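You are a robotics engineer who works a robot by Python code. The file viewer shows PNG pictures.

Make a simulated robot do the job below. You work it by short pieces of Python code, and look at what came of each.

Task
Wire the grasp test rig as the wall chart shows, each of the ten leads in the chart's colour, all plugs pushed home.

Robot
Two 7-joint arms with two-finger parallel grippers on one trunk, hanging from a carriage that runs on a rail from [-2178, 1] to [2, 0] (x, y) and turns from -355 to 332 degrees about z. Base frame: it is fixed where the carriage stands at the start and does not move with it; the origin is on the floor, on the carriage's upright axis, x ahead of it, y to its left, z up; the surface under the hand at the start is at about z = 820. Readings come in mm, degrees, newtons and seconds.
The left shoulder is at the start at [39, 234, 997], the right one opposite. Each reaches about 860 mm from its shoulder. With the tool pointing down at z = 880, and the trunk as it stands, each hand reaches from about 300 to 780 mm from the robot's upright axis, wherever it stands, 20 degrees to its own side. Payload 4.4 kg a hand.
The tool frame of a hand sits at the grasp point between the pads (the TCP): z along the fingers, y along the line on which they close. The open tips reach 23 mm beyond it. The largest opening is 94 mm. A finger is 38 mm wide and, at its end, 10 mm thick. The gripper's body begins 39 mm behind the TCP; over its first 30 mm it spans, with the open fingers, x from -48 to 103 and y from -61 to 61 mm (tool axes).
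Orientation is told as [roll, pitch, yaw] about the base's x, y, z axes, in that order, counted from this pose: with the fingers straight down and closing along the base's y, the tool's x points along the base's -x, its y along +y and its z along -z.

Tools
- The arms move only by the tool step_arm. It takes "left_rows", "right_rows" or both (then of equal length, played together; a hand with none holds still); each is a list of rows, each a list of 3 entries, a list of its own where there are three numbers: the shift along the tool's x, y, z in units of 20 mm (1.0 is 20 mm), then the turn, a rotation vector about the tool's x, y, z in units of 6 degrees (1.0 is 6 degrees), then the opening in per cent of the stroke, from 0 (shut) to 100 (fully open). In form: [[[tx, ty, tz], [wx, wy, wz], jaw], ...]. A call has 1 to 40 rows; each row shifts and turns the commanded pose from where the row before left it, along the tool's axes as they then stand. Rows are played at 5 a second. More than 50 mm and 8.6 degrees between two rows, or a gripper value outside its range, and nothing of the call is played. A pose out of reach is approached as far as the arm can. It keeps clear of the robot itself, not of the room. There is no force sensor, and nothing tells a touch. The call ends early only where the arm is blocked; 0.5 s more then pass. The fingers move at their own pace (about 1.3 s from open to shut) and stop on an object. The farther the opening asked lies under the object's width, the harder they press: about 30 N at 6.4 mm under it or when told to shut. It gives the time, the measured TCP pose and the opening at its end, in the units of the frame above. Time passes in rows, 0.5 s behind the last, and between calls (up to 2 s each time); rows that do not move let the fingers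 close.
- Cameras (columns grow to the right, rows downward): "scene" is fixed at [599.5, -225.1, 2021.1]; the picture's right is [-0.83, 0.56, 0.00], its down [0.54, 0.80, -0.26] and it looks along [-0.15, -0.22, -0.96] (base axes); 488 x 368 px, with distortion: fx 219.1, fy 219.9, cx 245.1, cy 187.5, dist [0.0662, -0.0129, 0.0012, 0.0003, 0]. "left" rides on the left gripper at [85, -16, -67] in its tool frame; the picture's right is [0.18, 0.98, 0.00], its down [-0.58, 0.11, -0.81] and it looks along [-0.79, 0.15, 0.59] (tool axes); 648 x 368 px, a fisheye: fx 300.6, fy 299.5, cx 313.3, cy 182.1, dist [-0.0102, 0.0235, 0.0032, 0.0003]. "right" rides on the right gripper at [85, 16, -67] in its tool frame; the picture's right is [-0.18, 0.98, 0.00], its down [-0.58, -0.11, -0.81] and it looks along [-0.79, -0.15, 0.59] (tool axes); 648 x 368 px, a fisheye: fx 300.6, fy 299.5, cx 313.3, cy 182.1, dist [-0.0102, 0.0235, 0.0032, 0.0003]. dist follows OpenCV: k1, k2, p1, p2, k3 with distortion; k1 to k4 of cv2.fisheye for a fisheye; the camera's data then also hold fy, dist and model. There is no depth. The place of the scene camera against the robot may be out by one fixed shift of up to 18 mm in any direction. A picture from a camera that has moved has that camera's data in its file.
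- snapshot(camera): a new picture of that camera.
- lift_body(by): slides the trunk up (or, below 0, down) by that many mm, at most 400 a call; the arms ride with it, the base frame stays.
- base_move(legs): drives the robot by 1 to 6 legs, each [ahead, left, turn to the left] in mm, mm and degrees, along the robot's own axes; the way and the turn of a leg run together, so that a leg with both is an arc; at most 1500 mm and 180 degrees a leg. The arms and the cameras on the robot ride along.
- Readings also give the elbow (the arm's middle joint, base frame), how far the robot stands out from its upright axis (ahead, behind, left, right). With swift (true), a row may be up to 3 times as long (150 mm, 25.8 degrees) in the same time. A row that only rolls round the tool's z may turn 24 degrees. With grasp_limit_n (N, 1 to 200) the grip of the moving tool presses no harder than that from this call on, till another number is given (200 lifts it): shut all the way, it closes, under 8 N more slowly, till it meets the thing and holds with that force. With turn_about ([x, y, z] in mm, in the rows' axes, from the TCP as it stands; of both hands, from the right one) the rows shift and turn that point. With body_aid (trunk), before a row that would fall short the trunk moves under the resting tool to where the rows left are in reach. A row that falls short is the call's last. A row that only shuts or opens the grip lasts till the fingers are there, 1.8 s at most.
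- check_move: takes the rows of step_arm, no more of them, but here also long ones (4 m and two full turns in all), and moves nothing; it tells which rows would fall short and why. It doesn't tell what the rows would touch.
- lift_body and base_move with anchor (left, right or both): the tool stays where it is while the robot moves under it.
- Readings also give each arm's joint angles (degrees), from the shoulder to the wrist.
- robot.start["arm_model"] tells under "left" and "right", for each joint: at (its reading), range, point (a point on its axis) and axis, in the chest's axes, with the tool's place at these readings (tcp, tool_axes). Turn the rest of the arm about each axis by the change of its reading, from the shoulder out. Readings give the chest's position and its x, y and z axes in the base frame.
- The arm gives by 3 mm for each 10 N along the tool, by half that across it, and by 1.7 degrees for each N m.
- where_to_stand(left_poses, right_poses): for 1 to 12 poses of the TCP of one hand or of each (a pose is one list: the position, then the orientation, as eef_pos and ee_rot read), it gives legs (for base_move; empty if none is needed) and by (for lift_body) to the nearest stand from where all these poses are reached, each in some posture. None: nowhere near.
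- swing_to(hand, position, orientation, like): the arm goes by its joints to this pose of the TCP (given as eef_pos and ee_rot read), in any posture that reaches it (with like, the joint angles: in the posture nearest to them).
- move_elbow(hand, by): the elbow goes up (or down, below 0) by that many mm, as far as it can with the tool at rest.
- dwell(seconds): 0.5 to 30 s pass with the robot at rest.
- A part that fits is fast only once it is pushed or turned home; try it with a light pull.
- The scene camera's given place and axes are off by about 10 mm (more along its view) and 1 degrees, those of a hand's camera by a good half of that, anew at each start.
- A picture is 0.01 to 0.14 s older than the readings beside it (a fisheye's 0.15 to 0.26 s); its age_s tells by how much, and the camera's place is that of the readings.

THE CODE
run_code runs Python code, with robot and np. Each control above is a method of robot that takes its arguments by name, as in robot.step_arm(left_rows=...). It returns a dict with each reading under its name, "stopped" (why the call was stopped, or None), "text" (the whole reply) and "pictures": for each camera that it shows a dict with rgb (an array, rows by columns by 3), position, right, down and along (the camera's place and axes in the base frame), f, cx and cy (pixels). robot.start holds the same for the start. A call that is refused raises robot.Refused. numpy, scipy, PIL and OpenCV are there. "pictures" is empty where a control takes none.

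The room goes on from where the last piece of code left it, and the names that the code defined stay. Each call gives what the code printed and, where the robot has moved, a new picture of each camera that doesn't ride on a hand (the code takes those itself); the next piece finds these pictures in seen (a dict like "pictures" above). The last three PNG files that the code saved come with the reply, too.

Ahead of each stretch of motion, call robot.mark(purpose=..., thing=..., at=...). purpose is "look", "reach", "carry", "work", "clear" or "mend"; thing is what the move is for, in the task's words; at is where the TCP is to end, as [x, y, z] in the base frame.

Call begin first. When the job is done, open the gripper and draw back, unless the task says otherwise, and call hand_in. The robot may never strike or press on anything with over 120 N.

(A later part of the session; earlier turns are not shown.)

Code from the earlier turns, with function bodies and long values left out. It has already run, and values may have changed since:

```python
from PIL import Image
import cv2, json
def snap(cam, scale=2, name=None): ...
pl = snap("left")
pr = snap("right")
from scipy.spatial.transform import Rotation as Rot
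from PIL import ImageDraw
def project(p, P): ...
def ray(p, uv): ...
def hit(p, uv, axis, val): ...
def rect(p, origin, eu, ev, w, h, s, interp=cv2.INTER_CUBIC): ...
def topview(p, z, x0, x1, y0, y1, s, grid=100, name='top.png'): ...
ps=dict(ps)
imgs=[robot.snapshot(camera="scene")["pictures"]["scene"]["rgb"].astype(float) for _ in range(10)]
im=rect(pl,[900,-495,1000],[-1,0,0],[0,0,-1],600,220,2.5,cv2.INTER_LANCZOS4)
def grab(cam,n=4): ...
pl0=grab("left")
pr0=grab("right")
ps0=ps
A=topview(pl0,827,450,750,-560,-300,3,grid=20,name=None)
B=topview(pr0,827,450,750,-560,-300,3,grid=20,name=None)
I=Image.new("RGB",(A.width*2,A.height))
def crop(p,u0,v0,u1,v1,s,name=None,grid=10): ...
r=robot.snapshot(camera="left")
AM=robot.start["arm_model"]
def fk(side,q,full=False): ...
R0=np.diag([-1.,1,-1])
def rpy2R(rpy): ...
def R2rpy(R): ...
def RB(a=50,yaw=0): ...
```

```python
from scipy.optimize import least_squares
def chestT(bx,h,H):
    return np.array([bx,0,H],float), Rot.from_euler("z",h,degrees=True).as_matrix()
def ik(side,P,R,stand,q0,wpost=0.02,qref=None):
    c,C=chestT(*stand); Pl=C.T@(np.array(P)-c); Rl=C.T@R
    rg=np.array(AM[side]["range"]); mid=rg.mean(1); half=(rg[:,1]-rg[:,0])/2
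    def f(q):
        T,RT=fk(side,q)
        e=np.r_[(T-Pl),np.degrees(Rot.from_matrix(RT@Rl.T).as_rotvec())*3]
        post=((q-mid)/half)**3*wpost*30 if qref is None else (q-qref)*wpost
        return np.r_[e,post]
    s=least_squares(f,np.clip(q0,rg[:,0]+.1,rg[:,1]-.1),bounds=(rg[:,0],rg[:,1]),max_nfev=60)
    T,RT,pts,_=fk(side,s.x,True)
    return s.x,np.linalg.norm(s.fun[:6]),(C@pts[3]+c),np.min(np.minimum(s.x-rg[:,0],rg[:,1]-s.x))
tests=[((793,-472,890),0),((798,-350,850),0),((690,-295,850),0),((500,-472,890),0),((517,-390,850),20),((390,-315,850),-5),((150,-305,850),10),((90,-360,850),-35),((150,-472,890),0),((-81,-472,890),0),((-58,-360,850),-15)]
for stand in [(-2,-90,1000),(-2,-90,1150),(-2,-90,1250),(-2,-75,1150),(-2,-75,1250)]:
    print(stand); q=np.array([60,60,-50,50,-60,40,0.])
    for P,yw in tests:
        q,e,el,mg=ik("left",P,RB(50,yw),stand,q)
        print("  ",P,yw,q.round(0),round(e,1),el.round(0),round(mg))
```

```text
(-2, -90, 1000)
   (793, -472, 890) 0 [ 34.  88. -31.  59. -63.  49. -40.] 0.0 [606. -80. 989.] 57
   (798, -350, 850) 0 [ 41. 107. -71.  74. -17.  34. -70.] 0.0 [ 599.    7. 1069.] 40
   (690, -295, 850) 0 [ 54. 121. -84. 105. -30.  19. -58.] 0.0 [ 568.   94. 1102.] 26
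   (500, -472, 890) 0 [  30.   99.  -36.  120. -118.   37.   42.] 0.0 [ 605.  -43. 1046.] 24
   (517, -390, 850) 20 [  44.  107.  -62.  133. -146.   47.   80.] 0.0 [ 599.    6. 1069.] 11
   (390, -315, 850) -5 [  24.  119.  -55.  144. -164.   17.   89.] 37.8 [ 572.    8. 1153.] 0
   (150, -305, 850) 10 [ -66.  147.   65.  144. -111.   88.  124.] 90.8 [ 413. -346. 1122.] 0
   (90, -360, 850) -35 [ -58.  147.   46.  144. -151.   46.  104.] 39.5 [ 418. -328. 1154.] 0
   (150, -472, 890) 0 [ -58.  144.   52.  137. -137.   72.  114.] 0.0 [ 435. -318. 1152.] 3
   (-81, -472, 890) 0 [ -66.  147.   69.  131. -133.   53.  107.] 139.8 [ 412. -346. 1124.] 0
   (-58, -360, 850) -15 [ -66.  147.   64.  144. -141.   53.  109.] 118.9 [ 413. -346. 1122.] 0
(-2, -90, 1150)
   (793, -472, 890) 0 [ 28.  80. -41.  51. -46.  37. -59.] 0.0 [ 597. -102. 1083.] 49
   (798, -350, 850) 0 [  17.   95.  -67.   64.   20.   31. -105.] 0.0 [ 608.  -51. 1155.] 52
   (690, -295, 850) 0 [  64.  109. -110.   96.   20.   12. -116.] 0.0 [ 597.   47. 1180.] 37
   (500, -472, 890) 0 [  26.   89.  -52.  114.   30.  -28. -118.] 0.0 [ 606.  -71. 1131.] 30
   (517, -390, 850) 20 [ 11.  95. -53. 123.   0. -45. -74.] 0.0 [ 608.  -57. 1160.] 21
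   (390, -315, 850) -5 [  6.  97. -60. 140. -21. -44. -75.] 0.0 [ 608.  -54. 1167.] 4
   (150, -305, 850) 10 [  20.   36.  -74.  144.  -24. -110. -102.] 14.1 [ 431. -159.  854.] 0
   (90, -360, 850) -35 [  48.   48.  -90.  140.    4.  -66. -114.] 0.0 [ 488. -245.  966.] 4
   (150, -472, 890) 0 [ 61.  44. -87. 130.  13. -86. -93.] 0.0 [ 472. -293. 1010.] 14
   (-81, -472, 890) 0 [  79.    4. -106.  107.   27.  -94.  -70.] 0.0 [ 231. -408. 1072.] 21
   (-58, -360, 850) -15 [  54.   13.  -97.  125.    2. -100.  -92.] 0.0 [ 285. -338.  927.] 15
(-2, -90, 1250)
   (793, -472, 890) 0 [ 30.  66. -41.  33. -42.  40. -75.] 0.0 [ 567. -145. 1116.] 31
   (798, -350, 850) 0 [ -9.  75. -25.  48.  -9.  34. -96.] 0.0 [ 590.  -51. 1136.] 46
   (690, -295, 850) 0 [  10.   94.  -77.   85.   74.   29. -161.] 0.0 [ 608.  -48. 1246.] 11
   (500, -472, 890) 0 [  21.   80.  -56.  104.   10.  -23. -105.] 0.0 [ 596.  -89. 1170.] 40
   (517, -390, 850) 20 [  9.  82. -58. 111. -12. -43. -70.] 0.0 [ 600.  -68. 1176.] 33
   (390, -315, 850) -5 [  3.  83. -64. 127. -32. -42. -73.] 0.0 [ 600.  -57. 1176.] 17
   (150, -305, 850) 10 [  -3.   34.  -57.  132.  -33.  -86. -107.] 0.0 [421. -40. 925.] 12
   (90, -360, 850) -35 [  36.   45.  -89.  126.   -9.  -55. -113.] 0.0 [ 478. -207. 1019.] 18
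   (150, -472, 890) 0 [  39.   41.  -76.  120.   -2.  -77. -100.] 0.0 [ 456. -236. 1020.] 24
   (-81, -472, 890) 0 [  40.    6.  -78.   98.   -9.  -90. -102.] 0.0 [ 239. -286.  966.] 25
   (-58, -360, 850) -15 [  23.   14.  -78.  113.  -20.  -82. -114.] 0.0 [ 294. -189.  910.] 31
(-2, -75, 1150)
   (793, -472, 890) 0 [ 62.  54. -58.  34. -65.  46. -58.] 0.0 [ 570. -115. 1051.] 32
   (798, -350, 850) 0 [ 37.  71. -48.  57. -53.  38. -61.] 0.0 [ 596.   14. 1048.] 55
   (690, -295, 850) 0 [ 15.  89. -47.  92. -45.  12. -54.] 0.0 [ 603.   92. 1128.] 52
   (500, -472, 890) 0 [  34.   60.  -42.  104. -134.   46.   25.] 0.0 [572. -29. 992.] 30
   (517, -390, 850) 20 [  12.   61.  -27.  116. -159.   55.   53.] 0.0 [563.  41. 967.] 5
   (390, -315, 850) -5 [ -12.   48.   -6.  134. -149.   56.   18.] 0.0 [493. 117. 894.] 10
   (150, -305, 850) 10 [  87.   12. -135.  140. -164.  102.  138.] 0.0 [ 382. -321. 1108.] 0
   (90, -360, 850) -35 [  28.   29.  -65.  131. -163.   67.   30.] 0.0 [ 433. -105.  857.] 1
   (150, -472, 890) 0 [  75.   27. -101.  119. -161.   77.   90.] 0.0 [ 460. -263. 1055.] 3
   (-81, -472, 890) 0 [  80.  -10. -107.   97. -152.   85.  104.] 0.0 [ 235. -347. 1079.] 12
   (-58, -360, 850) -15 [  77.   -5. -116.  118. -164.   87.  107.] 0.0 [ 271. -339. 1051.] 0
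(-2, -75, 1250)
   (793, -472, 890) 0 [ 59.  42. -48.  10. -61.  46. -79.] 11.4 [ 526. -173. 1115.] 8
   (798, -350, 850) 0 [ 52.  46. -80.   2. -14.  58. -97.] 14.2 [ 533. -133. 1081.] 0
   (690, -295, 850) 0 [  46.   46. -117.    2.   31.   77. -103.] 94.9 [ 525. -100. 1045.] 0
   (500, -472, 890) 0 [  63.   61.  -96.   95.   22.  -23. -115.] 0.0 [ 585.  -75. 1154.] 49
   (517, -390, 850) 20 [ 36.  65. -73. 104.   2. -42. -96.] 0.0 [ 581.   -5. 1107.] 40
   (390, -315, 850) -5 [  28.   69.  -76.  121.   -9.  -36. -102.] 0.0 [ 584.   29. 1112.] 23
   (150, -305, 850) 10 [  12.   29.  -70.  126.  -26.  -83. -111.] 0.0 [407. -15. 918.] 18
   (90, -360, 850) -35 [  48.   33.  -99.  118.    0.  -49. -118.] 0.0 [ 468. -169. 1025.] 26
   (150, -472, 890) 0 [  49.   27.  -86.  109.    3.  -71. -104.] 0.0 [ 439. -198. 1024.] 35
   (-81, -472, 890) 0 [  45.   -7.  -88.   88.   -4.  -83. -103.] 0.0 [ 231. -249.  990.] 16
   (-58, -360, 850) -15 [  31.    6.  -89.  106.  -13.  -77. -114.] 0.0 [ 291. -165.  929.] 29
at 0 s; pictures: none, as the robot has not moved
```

```python
r=robot.check_move(left_rows=[[[0,0,-1],[0,0,0],100]]*3); print(r)
poses=[list(P)+list(R2rpy(RB(50,yw))) for P,yw in tests]
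poses=[[float(v) for v in p] for p in poses]
print(robot.where_to_stand(left_poses=poses))
print([m for m in dir(robot) if not m.startswith("_")])
for stand in [(-2,-100,1240),(-2,-110,1240),(-2,-90,1240)]:
    print(stand); q=np.array([30,66,-41,33,-42,40,-75.])
    for P,yw in tests:
        q,e,el,mg=ik("left",P,RB(50,yw),stand,q)
        print("  ",P,yw,q.round(0),round(e,1),el.round(0),round(mg))
topview(ps0,820,-900,300,-900,0,1.2)
```

```text
{'stopped': None, 'text': 'every row is in reach', 'every row is in reach': '', 'pictures': {}}
{'stopped': None, 'text': 'legs: None\nby: None', 'legs': None, 'by': None, 'pictures': {}}
['Refused', 'start']
(-2, -100, 1240)
   (793, -472, 890) 0 [ -1.  81. -42.  42.   5.  35. -94.] 0.0 [ 579. -166. 1162.] 40
   (798, -350, 850) 0 [  -7.   87.  -72.   51.   60.   46. -129.] 0.0 [ 588. -148. 1193.] 43
   (690, -295, 850) 0 [  -6.   99.  -83.   86.   90.   49. -163.] 0.0 [ 590. -151. 1265.] 9
   (500, -472, 890) 0 [ -66.  135.  -27.  109.  135.   58. -172.] 3.5 [ 448. -369. 1319.] 0
   (517, -390, 850) 20 [ -66.  126.  -28.  116.  145.   60. -172.] 27.6 [ 493. -333. 1300.] 0
   (390, -315, 850) -5 [ -66.  127.  -31.  126.  117.   61. -172.] 75.2 [ 488. -338. 1303.] 0
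   (150, -305, 850) 10 [ -66.  147.   -1.  144.  162.   52. -172.] 155.1 [ 371. -410. 1339.] 0
   (90, -360, 850) -35 [ -66.  147.    6.  129.  114.   28. -172.] 139.6 [ 368. -412. 1340.] 0
   (150, -472, 890) 0 [ -66.  147.    5.  126.  151.   46. -172.] 106.5 [ 368. -411. 1340.] 0
   (-81, -472, 890) 0 [ -66.  147.   27.  124.  152.   24. -172.] 218.3 [ 358. -414. 1345.] 0
   (-58, -360, 850) -15 [ -66.  147.   21.  132.  137.   23. -172.] 225.2 [ 361. -414. 1343.] 0
(-2, -110, 1240)
   (793, -472, 890) 0 [  -9.   88.  -76.   41.   63.   48. -116.] 0.0 [ 555. -246. 1194.] 39
   (798, -350, 850) 0 [ -21.   85.  -88.   47.   89.   63. -132.] 0.0 [ 560. -223. 1178.] 40
   (690, -295, 850) 0 [ -18.   95.  -94.   83.  101.   68. -160.] 0.0 [ 558. -245. 1244.] 12
   (500, -472, 890) 0 [ -63.  125.  -38.  111.  133.   64. -172.] 0.0 [ 438. -404. 1310.] 0
   (517, -390, 850) 20 [ -66.  116.  -36.  116.  145.   69. -172.] 14.2 [ 478. -373. 1277.] 0
   (390, -315, 850) -5 [ -66.  117.  -40.  126.  115.   69. -172.] 72.2 [ 478. -373. 1279.] 0
   (150, -305, 850) 10 [ -66.  147.   -7.  144.  164.   52. -172.] 150.2 [ 298. -468. 1338.] 0
   (90, -360, 850) -35 [ -66.  147.   -5.  133.  121.   40. -172.] 132.7 [ 296. -469. 1339.] 0
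   (150, -472, 890) 0 [ -66.  147.   -3.  133.  162.   60. -172.] 82.6 [ 296. -469. 1339.] 0
   (-81, -472, 890) 0 [ -66.  147.   21.  127.  164.   36. -172.] 180.5 [ 283. -470. 1343.] 0
   (-58, -360, 850) -15 [ -66.  147.   14.  135.  148.   33. -172.] 199.5 [ 286. -470. 1342.] 0
(-2, -90, 1240)
   (793, -472, 890) 0 [ 27.  67. -34.  36. -48.  40. -72.] 0.0 [ 570. -137. 1107.] 34
   (798, -350, 850) 0 [-11.  77. -26.  50.  -5.  33. -98.] 0.0 [ 595.  -50. 1140.] 48
   (690, -295, 850) 0 [  11.   95.  -78.   86.   74.   28. -161.] 0.0 [ 608.  -46. 1245.] 11
   (500, -472, 890) 0 [  26.   81.  -62.  105.   11.  -24. -104.] 0.0 [ 598.  -91. 1171.] 39
   (517, -390, 850) 20 [  9.  83. -57. 113. -11. -44. -71.] 0.0 [ 601.  -67. 1174.] 31
   (390, -315, 850) -5 [  3.  84. -64. 128. -31. -43. -74.] 0.0 [ 602.  -57. 1174.] 16
   (150, -305, 850) 10 [  -2.   35.  -59.  134.  -32.  -88. -107.] 0.0 [424. -48. 917.] 10
   (90, -360, 850) -35 [  37.   46.  -89.  128.   -7.  -56. -114.] 0.0 [ 479. -210. 1013.] 16
   (150, -472, 890) 0 [  41.   42.  -77.  121.   -1.  -78. -100.] 0.0 [ 458. -241. 1017.] 23
   (-81, -472, 890) 0 [  42.    6.  -79.   99.   -7.  -92. -101.] 0.0 [ 240. -294.  963.] 23
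   (-58, -360, 850) -15 [  23.   14.  -78.  114.  -20.  -84. -114.] 0.0 [ 293. -192.  902.] 30
at 0 s; pictures: scene, top.png
```

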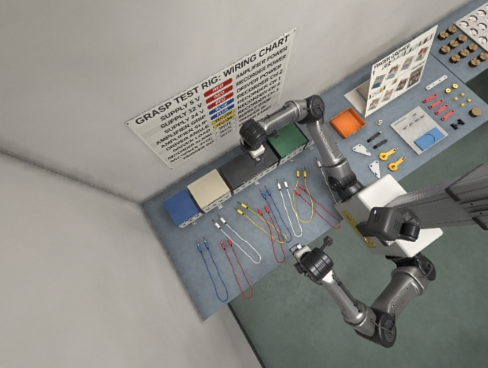

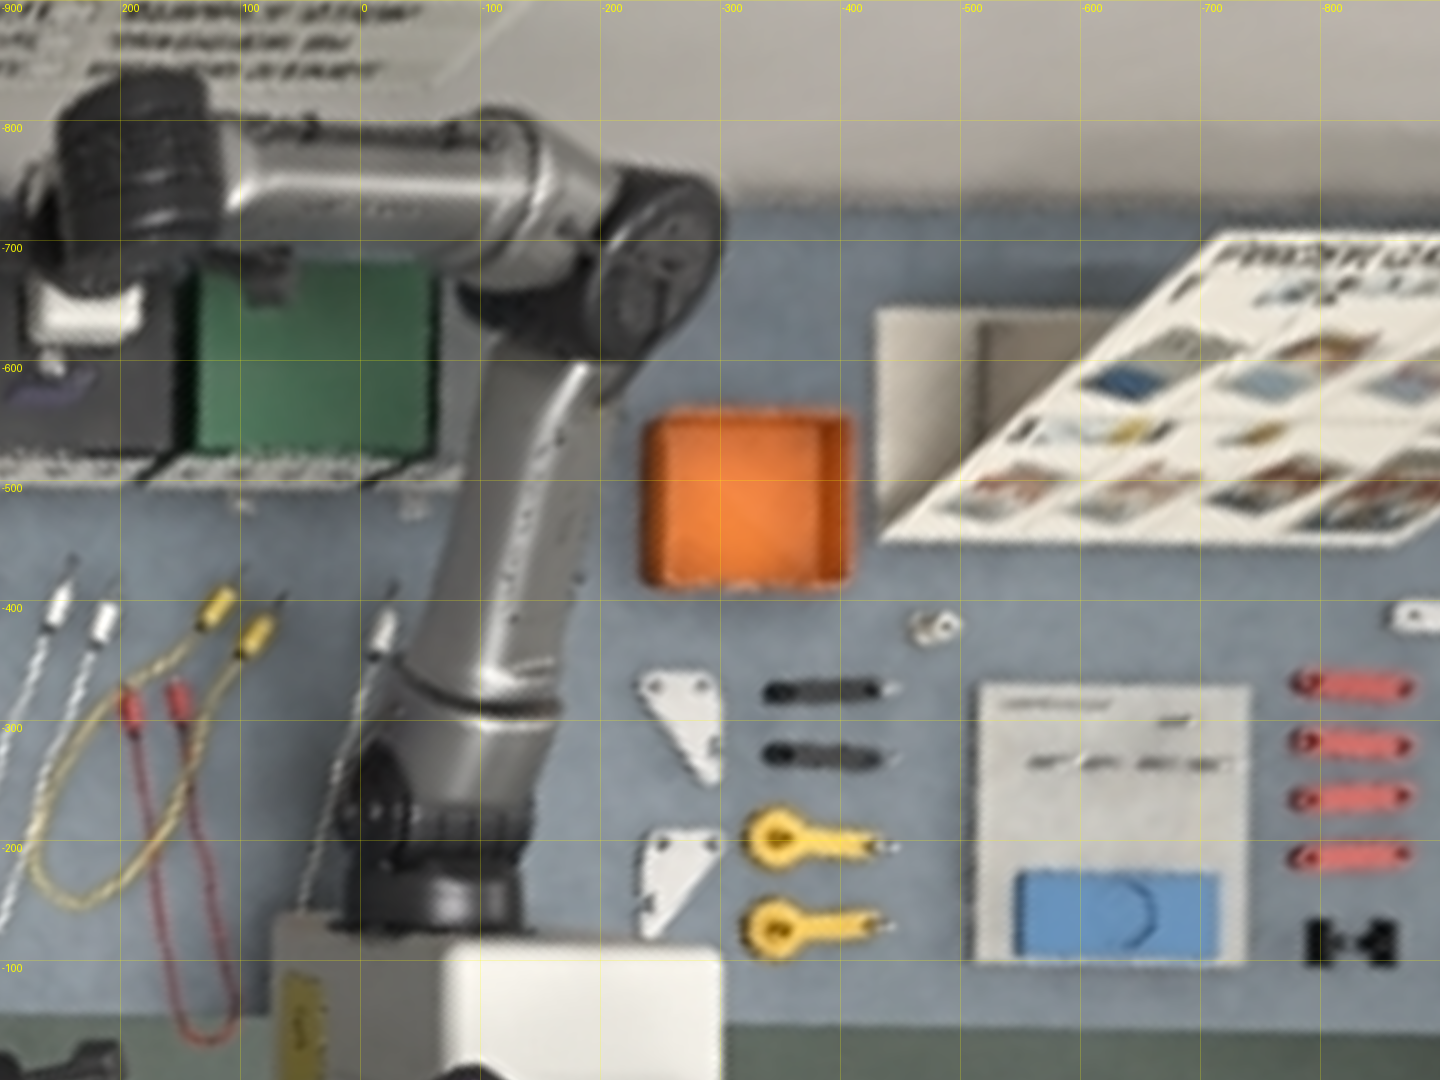

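```python
for idx in ([0],[0,1,2],[0,1,2,3,4,5],[5,6,7,8],[6,7,8,9,10],[3,4,5,6,7,8],[0,1,2,3,4,5,8]):
    print(idx,robot.where_to_stand(left_poses=[poses[i] for i in idx])["text"].replace("\n"," "))
def family(side,P,R,stand,flip=True,n=72):
    # analytic-ish sweep over elbow swivel
    c,C=chestT(*stand); Pl=C.T@(np.array(P,float)-c); Rl=C.T@R
    sg=1 if side=="left" else -1
    S=np.array([40,234.4*sg,0]); W=Pl-162*Rl[:,2]; d=np.linalg.norm(W-S)
    L1=np.hypot(374.5,31.3); L2=np.hypot(325.5,31.3)
    if d>L1+L2: return []
    u=(W-S)/d; a=(L1**2-L2**2+d*d)/(2*d); h=np.sqrt(L1**2-a*a)
    e1=np.array([0,0,-1.])-u*(-u[2]); e1/=np.linalg.norm(e1); e2=np.cross(u,e1)*sg
    out=[]; rg=np.array(AM[side]["range"])
    _,_,_,ax0=fk(side,np.zeros(7),True); ax0=np.round(ax0)
    for ph in np.linspace(-180,180,n,endpoint=False):
        E=S+a*u+h*(np.cos(np.radians(ph))*e1+np.sin(np.radians(ph))*e2)
        v1=(E-S)/L1; v2=(W-E)/L2
        nrm=np.cross(v1,v2); nrm/=np.linalg.norm(nrm)   # bend axis
        d1=Rot.from_rotvec(-nrm*np.arctan2(31.3,374.5)).apply(v1)
        d2=Rot.from_rotvec(nrm*np.arctan2(31.3,325.5)).apply(v2)
        q4=np.degrees(np.arctan2(np.cross(d1,d2)@nrm,d1@d2))
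        R3=np.stack([np.cross(-nrm,-d1),-nrm,-d1],1)
        for br in (0,1):
            e=Rot.from_matrix(R3).as_euler("YXZ",degrees=True)
            if br: e=np.array([e[0]+180,180-e[1],e[2]+180]); e=(e+180)%360-180
            q=[e[0]*ax0[0][1],e[1]*ax0[1][0],e[2]*ax0[2][2],q4]
            R4=R3@Rot.from_euler("y",-q4,degrees=True).as_matrix()
            w=Rot.from_matrix(R4.T@Rl@R0.T).as_euler("ZYZ",degrees=True)
            cand=[w,np.array([w[0]+180,-w[1],w[2]+180])]
            for w in cand:
                w=(w+180)%360-180
                qq=np.array(q+[w[0]*ax0[4][2],w[1]*ax0[5][1],w[2]*ax0[6][2]])
                if (qq[5]>0)!=flip: continue
                mg=np.min(np.minimum(qq-rg[:,0],rg[:,1]-qq))
                if mg>0: out.append((ph,qq,C@E+c,mg))
    return out
f=family("left",(500,-472,890),RB(),(-2,-90,1200)); 
T,RT=fk("left",f[0][1]); c,C=chestT(-2,-90,1200); print(C@T+c,R2rpy(C@RT))
for stand in [(-2,-90,1200),(-2,-90,1260),(-250,-90,1260)]:
    print(stand)
    for P,yw in tests:
        f=[x for x in family("left",P,RB(50,yw),stand) if x[2][2]>880]
        if not f: print("  ",P,None); continue
        b=max(f,key=lambda x:x[3])
        print("  ",P,yw,"swivel",f[0][0],f[-1][0],"best",b[0],b[1].round(0),b[2].round(0),round(b[3]))
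```

```text
[0] legs: [[0.0, 0.0, -90.0]] by: 0.0
[0, 1, 2] legs: [[0.0, 0.0, -90.0]] by: 0.0
[0, 1, 2, 3, 4, 5] legs: None by: None
[5, 6, 7, 8] legs: [[0.0, 0.0, -30.0]] by: 0.0
[6, 7, 8, 9, 10] legs: [[0.0, 0.0, -60.0]] by: 0.0
[3, 4, 5, 6, 7, 8] legs: [[0.0, 0.0, -60.0]] by: 0.0
[0, 1, 2, 3, 4, 5, 8] legs: None by: None
[ 500.03759417 -471.92123825  889.98146026] [-3.97399897e-04  5.00085083e+01  9.00099633e+01]
(-2, -90, 1200)
   (793, -472, 890) 0 swivel -140.0 145.0 best 55.0 [ 17.  60.   8.  44. -89.  53. -57.] [ 559. -123. 1033.] 42
   (798, -350, 850) 0 swivel -140.0 145.0 best 50.0 [-10.  52.  39.  58. -93.  59. -62.] [539. -28. 984.] 56
   (690, -295, 850) 0 swivel -180.0 175.0 best 40.0 [ -20.   32.   54.   91. -109.   67.  -48.] [452.  49. 908.] 46
   (500, -472, 890) 0 swivel -150.0 165.0 best 55.0 [ -10.   46.   13.  109. -137.   53.    7.] [507. -25. 944.] 27
   (517, -390, 850) 20 swivel -140.0 175.0 best 45.0 [ -21.   30.   24.  118. -158.   57.   18.] [431.  45. 892.] 6
   (390, -315, 850) -5 swivel -125.0 150.0 best 40.0 [ -31.   15.   26.  134. -142.   59.  -14.] [346. 122. 881.] 10
   (150, -305, 850) 10 swivel -45.0 65.0 best -40.0 [-35. -17. -14. 140. 152.  56.   6.] [113. 138. 891.] 4
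   (90, -360, 850) None
   (150, -472, 890) None
   (-81, -472, 890) 0 swivel 30.0 150.0 best 115.0 [  90.   -4. -125.  103. -146.   82.  128.] [ 181. -412. 1179.] 18
   (-58, -360, 850) -15 swivel 110.0 140.0 best 125.0 [  91.  -11. -139.  119. -157.   85.  143.] [ 142. -404. 1182.] 7
(-2, -90, 1260)
   (793, -472, 890) 0 swivel -125.0 160.0 best 115.0 [ 43.  68. -75.  30. -12.  38. -87.] [ 567. -162. 1141.] 28
   (798, -350, 850) 0 swivel -120.0 165.0 best 135.0 [  15.   78.  -65.   46.   19.   36. -110.] [ 593.  -79. 1163.] 44
   (690, -295, 850) 0 swivel -135.0 170.0 best 35.0 [ -15.   28.   54.   83. -111.   65.  -57.] [430.  27. 948.] 50
   (500, -472, 890) 0 swivel -140.0 130.0 best 50.0 [ -10.   39.   12.  103. -138.   48.   -2.] [473. -23. 972.] 26
   (517, -390, 850) 20 swivel -35.0 135.0 best 15.0 [  -9.    7.   37.  110. -157.   58.  -14.] [297.  -6. 891.] 7
   (390, -315, 850) -5 swivel -115.0 140.0 best 45.0 [ -34.   17.   21.  125. -143.   47.  -16.] [351. 132. 948.] 19
   (150, -305, 850) 10 swivel -45.0 75.0 best -25.0 [-32.  -3. -18. 130. 147.  54.  27.] [202. 135. 929.] 14
   (90, -360, 850) -35 swivel -35.0 125.0 best -30.0 [ -22.  -19.   -0.  125. -161.   66.  -50.] [112.  63. 919.] 3
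   (150, -472, 890) None
   (-81, -472, 890) 0 swivel -20.0 140.0 best 5.0 [ 13.  -8. -48.  97. 148.  77.  47.] [ 158. -142.  906.] 15
   (-58, -360, 850) -15 swivel -40.0 125.0 best -15.0 [-11.  -5. -43. 111. 148.  61.  26.] [179.   7. 891.] 16
(-250, -90, 1260)
   (793, -472, 890) None
   (798, -350, 850) None
   (690, -295, 850) None
   (500, -472, 890) 0 swivel -135.0 150.0 best 90.0 [ 12.  68. -23.  52. -56.  31. -61.] [ 327.  -99. 1116.] 50
   (517, -390, 850) 20 swivel -130.0 150.0 best 120.0 [  -5.   78.  -34.   66.   20.    3. -107.] [ 347.  -57. 1164.] 61
   (390, -315, 850) -5 swivel -135.0 150.0 best 35.0 [ -16.   25.   50.   90. -112.   66.  -55.] [163.  32. 937.] 48
   (150, -305, 850) 10 swivel -10.0 145.0 best 135.0 [  48.   79. -115.  128.  151.   62.  120.] [ 347. -104. 1184.] 13
   (90, -360, 850) -35 swivel -120.0 135.0 best 80.0 [ -26.   53.   -7.  118. -124.   29.  -17.] [ 283.   32. 1044.] 26
   (150, -472, 890) 0 swivel -135.0 75.0 best 30.0 [  -7.   23.   11.  113. -155.   59.   -1.] [134. -31. 915.] 9
   (-81, -472, 890) None
   (-58, -360, 850) -15 swivel -25.0 125.0 best 115.0 [  68.   47. -132.  128.  160.   70.  112.] [ 242. -285. 1137.] 4
at 0 s; pictures: scene
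```

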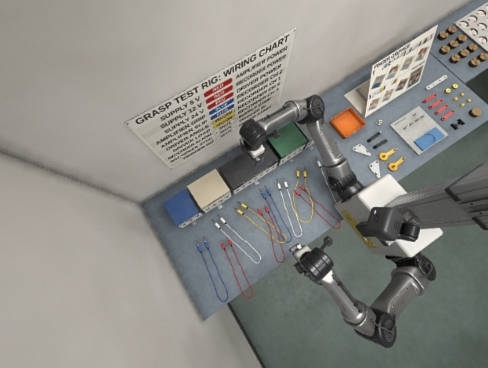

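```python
def fmap(stand,flip,y,z,a=50,yaw=0,xs=range(-80,801,80),side="left"):
    print("stand",stand,"flip",flip,"y,z",y,z,"a",a,"   swivel -30..175 step 5")
    for x in xs:
        f=family(side,(x,y,z),RB(a,yaw),stand,flip)
        d={int(round(t[0])):t for t in f}
        s=""
        for ph in range(-30,180,5):
            t=d.get(ph)
            if t is None: s+="."
            elif t[2][2]<895: s+="_"
            elif abs(t[1][5])<12: s+="o"
            else: s+=str(min(9,int(t[3]/5)))
        print(f"{x:5d} {s}")
for st in [(-2,-90,1250),(-2,-70,1200)]:
    for fl in (False,True):
        fmap(st,fl,-472,890); fmap(st,fl,-330,850)
```

```text
stand (-2, -90, 1250) flip False y,z -472 890 a 50    swivel -30..175 step 5
  -80 ..0011223344455544444455544433321100......
    0 .01_______5665555555555555544322100.......
   80 ...________55555555555555554432100........
  160 .0...._____4444444444444444443210.........
  240 .____...____444444444444444443210.........
  320 00______...0123444444444444444310.........
  400 11_________...012345555555555531..........
  480 233_______2110....01245677777752..........
  560 445566665544322100....01245899830.........
  640 566677787766554443322211110oooooo.........
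  720 667778889998887777777777887530..021.......
  800 55555555555555555555555554210.....01321...
stand (-2, -90, 1250) flip False y,z -330 850 a 50    swivel -30..175 step 5
  -80 1___________3322221111122222110...........
    0 2___________43332222222222221100..........
   80 123_______333333333333222221100...........
  160 ...0122222222222222222222222100...........
  240 .00110..012222222202222222222220..........
  320 ...00122210...12222222222022222220........
  400 .._________3210...12333333333303330.......
  480 1___________443210...0134333322231........
  560 33_________766544332110..02oooo...7742100.
  640 33445___7788877760005554433ooooo..29742100
  720 444555667789900011007766554420..1225......
  800 56666777888999999999998764320....0134520..
stand (-2, -90, 1250) flip True y,z -472 890 a 50    swivel -30..175 step 5
  -80 ..001122221100..........001122321100......
    0 .01_______100.............000111100.......
   80 .0_________....................000........
  160 ..........................................
  240 ..........................................
  320 ..........................................
  400 .0_________11111111100....................
  480 001_______3444444444333210................
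  560 01122334455566667777777665431..00.........
  640 012234455667788999999999999oooooo.........
  720 01233456678899999999999999999999631.......
  800 122345555555555555555555555555555555321...
stand (-2, -90, 1250) flip True y,z -330 850 a 50    swivel -30..175 step 5
  -80 1___________2100.........011110...........
    0 2___________22100..........00100..........
   80 233_______322211100.......................
  160 ...000011111111111110000..................
  240 ................0000001111100000..........
  320 ...001111000............0001111120........
  400 .._________333322110........0102230.......
  480 1___________5555555544321....01231........
  560 22_________7777777665544333o..o...5432100.
  640 12344___7788999880006554433ooooo..........
  720 123445667789900011007766554443322225......
  800 1234456788899999999999999999999999998520..
stand (-2, -70, 1200) flip False y,z -472 890 a 50    swivel -30..175 step 5
  -80 ......_____1122222222221111000............
    0 ...__________4444444444443332221100.......
   80 ....__________66666677666665443221100.....
  160 .._...________666666666666654432110.......
  240 .____..._______6666666666666543210........
  320 .______....___34566666666666543210........
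  400 _________...._1123456777777754320.........
  480 ____________....00123456789764320.........
  560 334_______322100.....001234575ooo.........
  640 45566776655544332221111000011ooooo........
  720 777888998887777766666667786531....0.......
  800 ..........................................
stand (-2, -70, 1200) flip False y,z -330 850 a 50    swivel -30..175 step 5
  -80 _______________333222211100...............
    0 ________________3333333333221100..........
   80 ..______________333333333333221100........
  160 __...___________22222222222221100.........
  240 _____...________2222222222222210..........
  320 .________...____2222222222222210..........
  400 .___________..._1234444444444421..........
  480 _______________...01234555555531..........
  560 _______________2100....023577641..........
  640 _____________55443332221110oooooo.........
  720 455566677888877777666677788641..00........
  800 66777788899999999999999765421....010......
stand (-2, -70, 1200) flip True y,z -472 890 a 50    swivel -30..175 step 5
  -80 ......_____0..........00111000............
    0 ..._______.............000112221100.......
   80 .._____..................000111111100.....
  160 ............................0000000.......
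  240 ..........................................
  320 ............__000000000000................
  400 ....._________22222222211100..............
  480 ..___________44444444444433210............
  560 .00_______45566677778888887764o...........
  640 .0112334556677899999999999997ooooo........
  720 01123445677899999999999999998754320.......
  800 ..........................................
stand (-2, -70, 1200) flip True y,z -330 850 a 50    swivel -30..175 step 5
  -80 ______________..........000...............
    0 _______________...........001100..........
   80 ______________.................000........
  160 ..........................................
  240 ..........................................
  320 ..........................................
  400 ._______________111000....................
  480 ________________4444433210................
  560 _______________77777777765430..1..........
  640 _____________89999999999999oooo...........
  720 1123445667889999999999999999996420........
  800 112345667899999999999999999999865320......
at 0 s; pictures: none, as the robot has not moved
```

```python
from scipy.spatial.transform import Slerp
LOG=[]
ST={"last":robot.start}
CMD={s:[np.array(robot.start[s+"_eef_pos"],float),rpy2R(robot.start[s+"_ee_rot"]),100.] for s in ("left","right")}
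def note(r,side="left",quiet=False):
    ST["last"]=r
    P=np.array(r[side+"_eef_pos"]); R=rpy2R(r[side+"_ee_rot"])
    dr=np.degrees(Rot.from_matrix(R@CMD[side][1].T).as_rotvec())
    LOG.append(dict(t=r["time_s"],side=side,P=P,R=R,cP=CMD[side][0].copy(),cR=CMD[side][1].copy(),q=r[side+"_joint angles"],gap=r[side+"_finger_gap"],chest=r["chest position"],ca=r["chest axes"]))
    if not quiet:
        print(f"t={r['time_s']} stopped={r['stopped']} pos={P} rot={r[side+'_ee_rot']} gap={r[side+'_finger_gap']} | meas-cmd {np.round(P-CMD[side][0],1)} {dr.round(1)} | q={r[side+'_joint angles']} elbow={r[side+'_elbow']} chest={r['chest position']}")
def resync(r,sides=("left","right")):
    for s in sides:
        CMD[s][0]=np.array(r[s+"_eef_pos"],float); CMD[s][1]=rpy2R(r[s+"_ee_rot"])
def poses2rows(P0,R0_,seq):
    rows=[];P=P0.copy();R=R0_.copy()
    for Pn,Rn,j in seq:
        t=R.T@(Pn-P)/20; w=np.degrees(Rot.from_matrix(R.T@Rn).as_rotvec())/6
        rows.append([[float(v) for v in t],[float(v) for v in w],float(np.clip(j,0,100))]); P=np.array(Pn,float);R=Rn
    return rows
def path(side,wps,v=42,w=7.5,rnd=40,start=None,nmin=2,ramp=2.0):
    """wps: list of (P,R,jaw). Rounded corners, eased ends. Returns pose per row."""
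    s0=start or CMD[side]
    Ps=[np.array(s0[0],float)]+[np.array(x[0],float) for x in wps]
    Rs=[s0[1]]+[x[1] for x in wps]; Js=[s0[2]]+[x[2] for x in wps]
    n=len(Ps)-1; sl=Slerp(np.arange(n+1),Rot.from_matrix(Rs))
    u=np.linspace(0,n,200*n+1)
    P=np.stack([np.interp(u,np.arange(n+1),np.array(Ps)[:,k]) for k in range(3)],1)
    for i in range(1,n):
        a=np.linalg.norm(Ps[i]-Ps[i-1]); b=np.linalg.norm(Ps[i+1]-Ps[i])
        if min(a,b)<1e-6: continue
        r=rnd[i-1] if isinstance(rnd,(list,tuple)) else rnd
        fa=min(.5,r/a); fb=min(.5,r/b)
        if r<=0: continue
        A=Ps[i]+(Ps[i-1]-Ps[i])*fa; B=Ps[i]+(Ps[i+1]-Ps[i])*fb
        m=(u>=i-fa)&(u<=i+fb); t=np.interp(u[m],[i-fa,i,i+fb],[0,.5,1])[:,None]
        P[m]=(1-t)**2*A+2*t*(1-t)*Ps[i]+t**2*B
    RR=sl(u)
    vv=np.array(v if isinstance(v,(list,tuple)) else [v]*n,float)[np.minimum(u[:-1].astype(int),n-1)]
    c=np.maximum(np.linalg.norm(np.diff(P,axis=0),axis=1)/vv,np.degrees((RR[:-1].inv()*RR[1:]).magnitude())/w)+1e-9
    C=np.r_[0,np.cumsum(c)]; T=C[-1]
    N=max(nmin,int(np.ceil(T+ramp)))
    k=np.arange(N)+.5; sp=np.minimum(1,np.minimum(k,N-k)/max(ramp,1e-6)); 
    while sp.sum()<T: N+=1; k=np.arange(N)+.5; sp=np.minimum(1,np.minimum(k,N-k)/max(ramp,1e-6))
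    cs=np.cumsum(sp)/sp.sum()*T
    uu=np.clip(np.interp(cs,C,u),0,n); uu[-1]=n
    return [(np.array([np.interp(x,u,P[:,k]) for k in range(3)]),sl([x])[0].as_matrix(),float(Js[min(n,int(np.ceil(x-1e-9)))])) for x in uu]
def check(side,seq):
    rows=poses2rows(CMD[side][0],CMD[side][1],seq)
    return robot.check_move(**{side+"_rows":rows})["text"]
def play(side,seq,quiet=False,**kw):
    rows=poses2rows(CMD[side][0],CMD[side][1],seq)
    r=robot.step_arm(**{side+"_rows":rows},**kw)
    CMD[side]=[seq[-1][0].copy(),seq[-1][1].copy(),seq[-1][2]]
    note(r,side,quiet)
    if r["stopped"]: print("STOPPED:",r["text"])
    return r
robot.mark(purpose="reach",thing="leads on the bench (take up the stand)",at=[442,-72,1406])
r=robot.lift_body(by=254); print(r["text"]); resync(r)
Rpark=rpy2R([0,-12,90])
seq=path("right",[((328,-318,1170),Rpark,100)])
print(len(seq),check("right",seq))
```

```text
time_s: 3.7
left_eef_pos: [443.3, -72.8, 1406.7]
left_ee_rot: [0.1, 0.0, 0.0]
left_finger_gap: 94.1
left_joint angles: [115.3, 0.8, -69.8, 73.5, 110.6, -115.2, 81.9]
left_elbow: [370.9, 209.3, 1421.1]
right_eef_pos: [365.1, -533.3, 1425.4]
right_ee_rot: [-0.1, 0.1, 0.1]
right_finger_gap: 94.3
right_joint angles: [0.6, 121.3, 21.7, 85.8, 122.0, -111.2, 7.9]
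right_elbow: [64.1, -546.7, 1452.7]
trunk travel left (down, up): [-388.0, 382.0]
robot x, y, heading: [-2.4, -0.3, 0.1]
stands out: [492.0, 94.0, 300.0, 623.0]
chest position: [-0.9, -0.5, 1250.3]
chest axes: [[1.0, 0.0, 0.0], [0.0, 1.0, 0.0], [0.0, 0.0, 1.0]]
15 every row is in reach
at 4 s; pictures: scene
```

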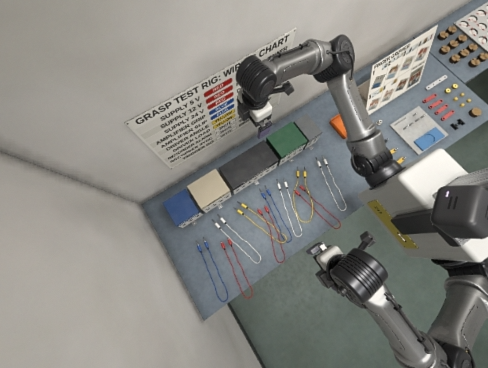

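```python
ps1=grab("scene",10); pl1=grab("left"); pr1=grab("right")
for p in (pl0,pl1,pr0,pr1): print(p["position"],p["right"],p["down"],p["along"])
topview(ps1,827,-200,950,-600,0,1.4,name="top.png")
Image.fromarray(pl1["rgb"]).resize((1296,736),Image.LANCZOS).save("left.png")
Image.fromarray(pr1["rgb"]).resize((1296,736),Image.LANCZOS).save("right.png")
```

```text
[ 358.5  -88.7 1219.9] [-1.831e-01  9.831e-01  7.000e-04] [0.5803 0.1076 0.8073] [ 0.7935  0.1482 -0.5902]
[ 357.8  -89.  1474.5] [-0.1839  0.9829  0.    ] [0.5815 0.1088 0.8063] [ 0.7924  0.1483 -0.5916]
[ 278.5 -518.  1237.9] [ 0.1818  0.9833 -0.0013] [ 0.5816 -0.1065  0.8064] [ 0.7929 -0.1474 -0.5913]
[ 278.3 -518.5 1492. ] [0.1818 0.9833 0.    ] [ 0.582  -0.1077  0.806 ] [ 0.7925 -0.1465 -0.5919]
at 4 s; pictures: top.png, left.png, right.png
```

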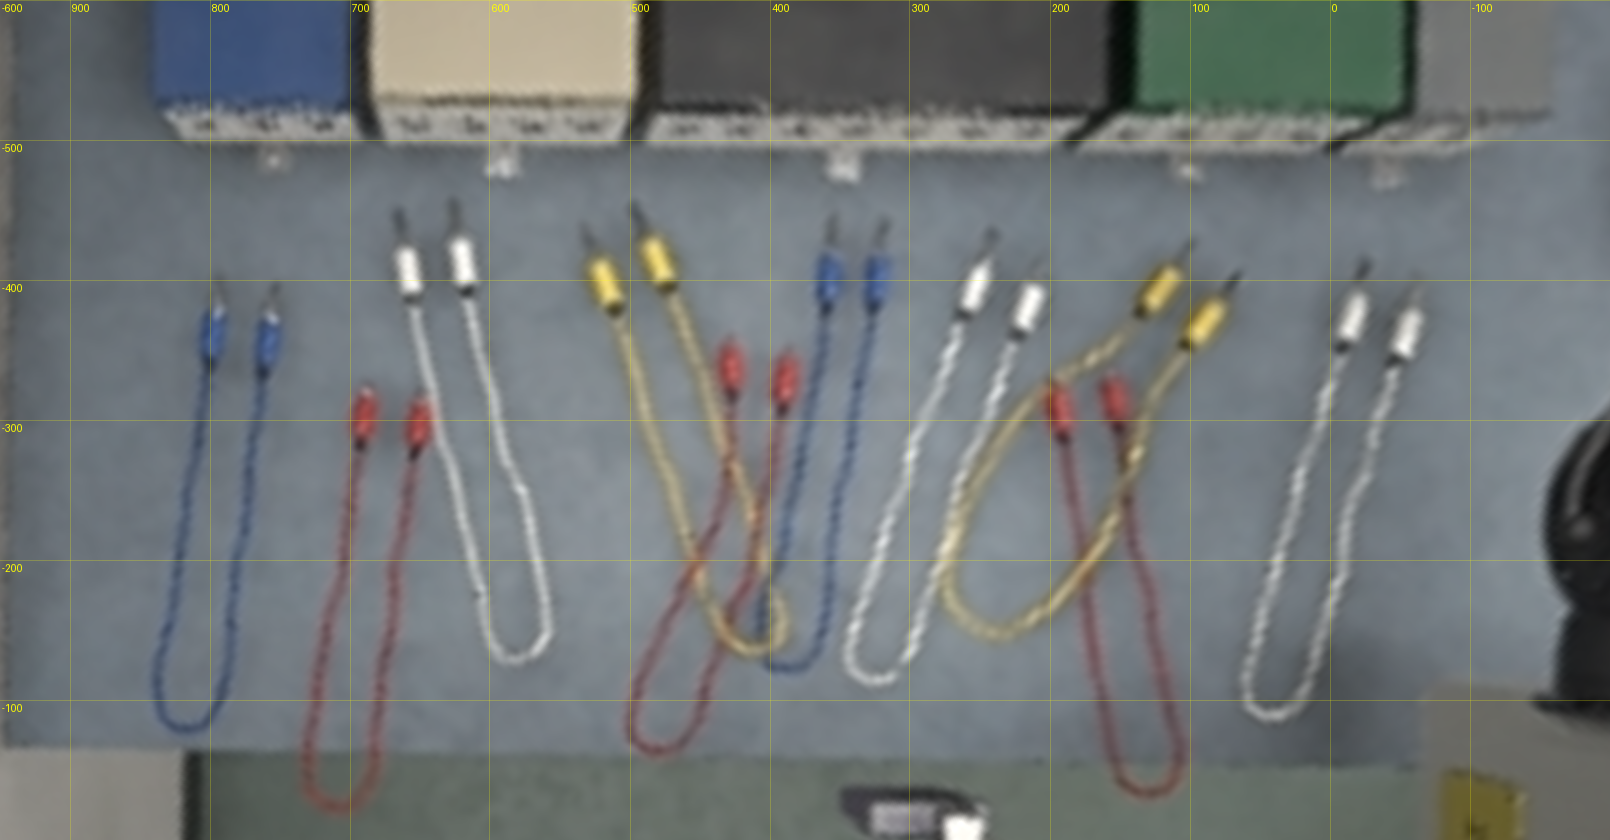

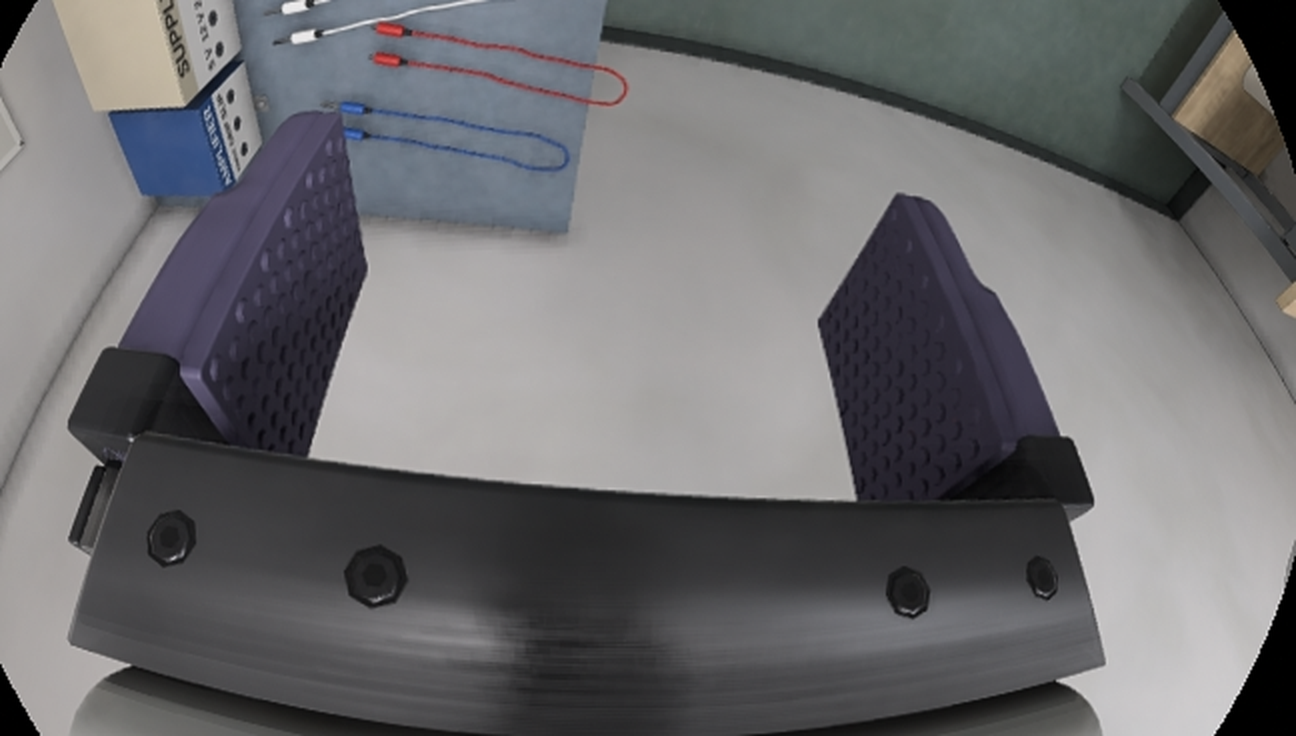

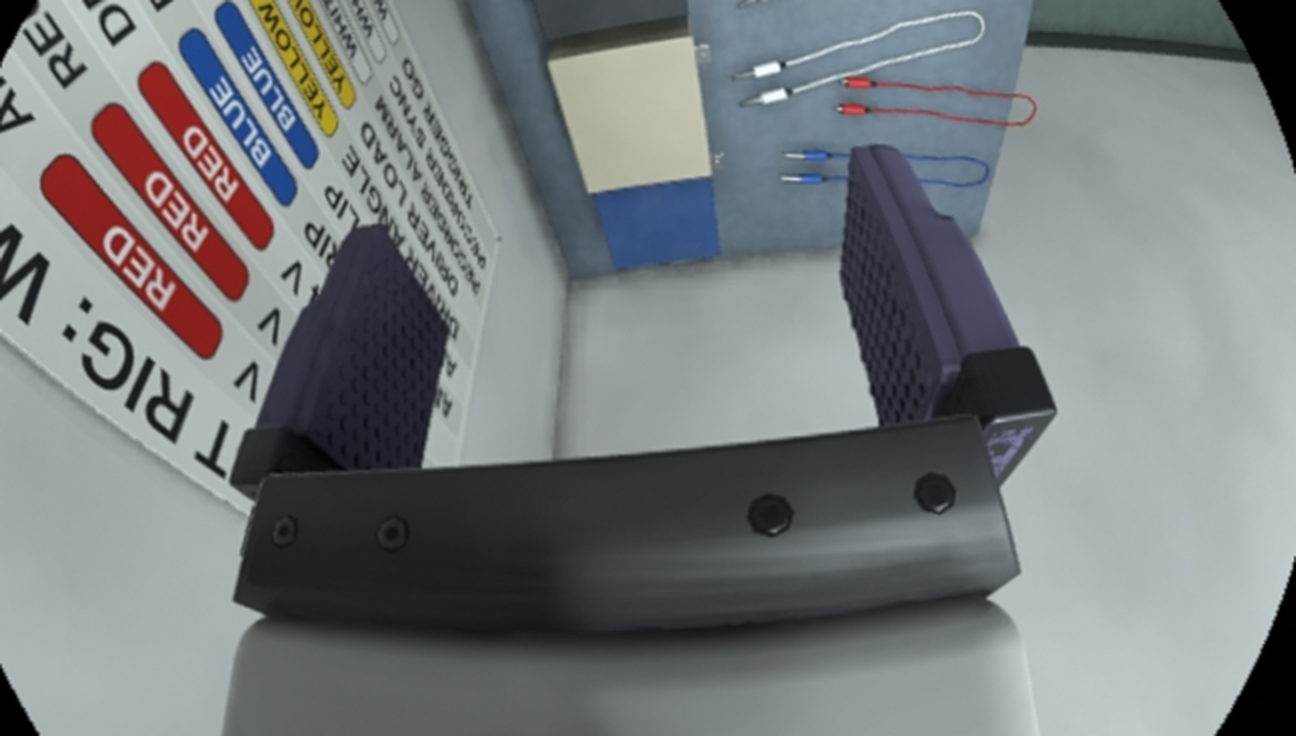

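```python
robot.mark(purpose="clear",thing="right hand, away from the wall before the turn",at=[328,-318,1170])
r=play("right",seq)
robot.mark(purpose="reach",thing="leads on the bench (face the rig)",at=[-75,-446,1406])
r=robot.base_move(legs=[[0,0,-90]]); print(r["text"]); resync(r); ST["last"]=r
pl2=grab("left"); pr2=grab("right")
Image.fromarray(pl2["rgb"][::-1,::-1]).resize((1296,736),Image.LANCZOS).save("left.png")
Image.fromarray(pr2["rgb"][::-1,::-1]).resize((1296,736),Image.LANCZOS).save("right.png")
im=rect(pl2,[800,-745,1500],[-1,0,0],[0,0,-1],950,650,1.5,cv2.INTER_LANCZOS4)
Image.fromarray(im).save("chart2.png")
```

```text
t=7.1 stopped=None pos=[ 327.5 -317.6 1171.5] rot=[0.1, -12.0, 89.8] gap=94.3 | meas-cmd [-0.5  0.4  1.5] [ 0.   0.1 -0.2] | q=[-15.3, 109.2, 22.2, 136.4, 115.0, -71.6, -40.5] elbow=[104.7, -582.8, 1372.6] chest=[-1.7, 1.2, 1251.2]
time_s: 11.2
left_eef_pos: [-77.6, -444.4, 1405.8]
left_ee_rot: [0.0, 0.0, -90.5]
left_finger_gap: 94.1
left_joint angles: [115.2, 0.8, -69.8, 73.6, 110.6, -115.2, 82.0]
left_elbow: [203.2, -376.0, 1420.8]
right_eef_pos: [-322.4, -325.5, 1171.6]
right_ee_rot: [0.1, -11.9, -0.7]
right_finger_gap: 94.3
right_joint angles: [-15.3, 109.1, 22.2, 136.4, 115.0, -71.6, -40.5]
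right_elbow: [-585.6, -96.6, 1372.5]
trunk travel left (down, up): [-388.0, 382.0]
robot x, y, heading: [-1.4, -4.0, -90.6]
stands out: [492.0, 94.0, 300.0, 665.0]
chest position: [-1.7, 1.2, 1251.2]
chest axes: [[-0.0094, -1.0, -0.0001], [1.0, -0.0094, -0.0001], [0.0001, -0.0001, 1.0]]
at 11 s; pictures: scene, left.png, right.png, chart2.png
```

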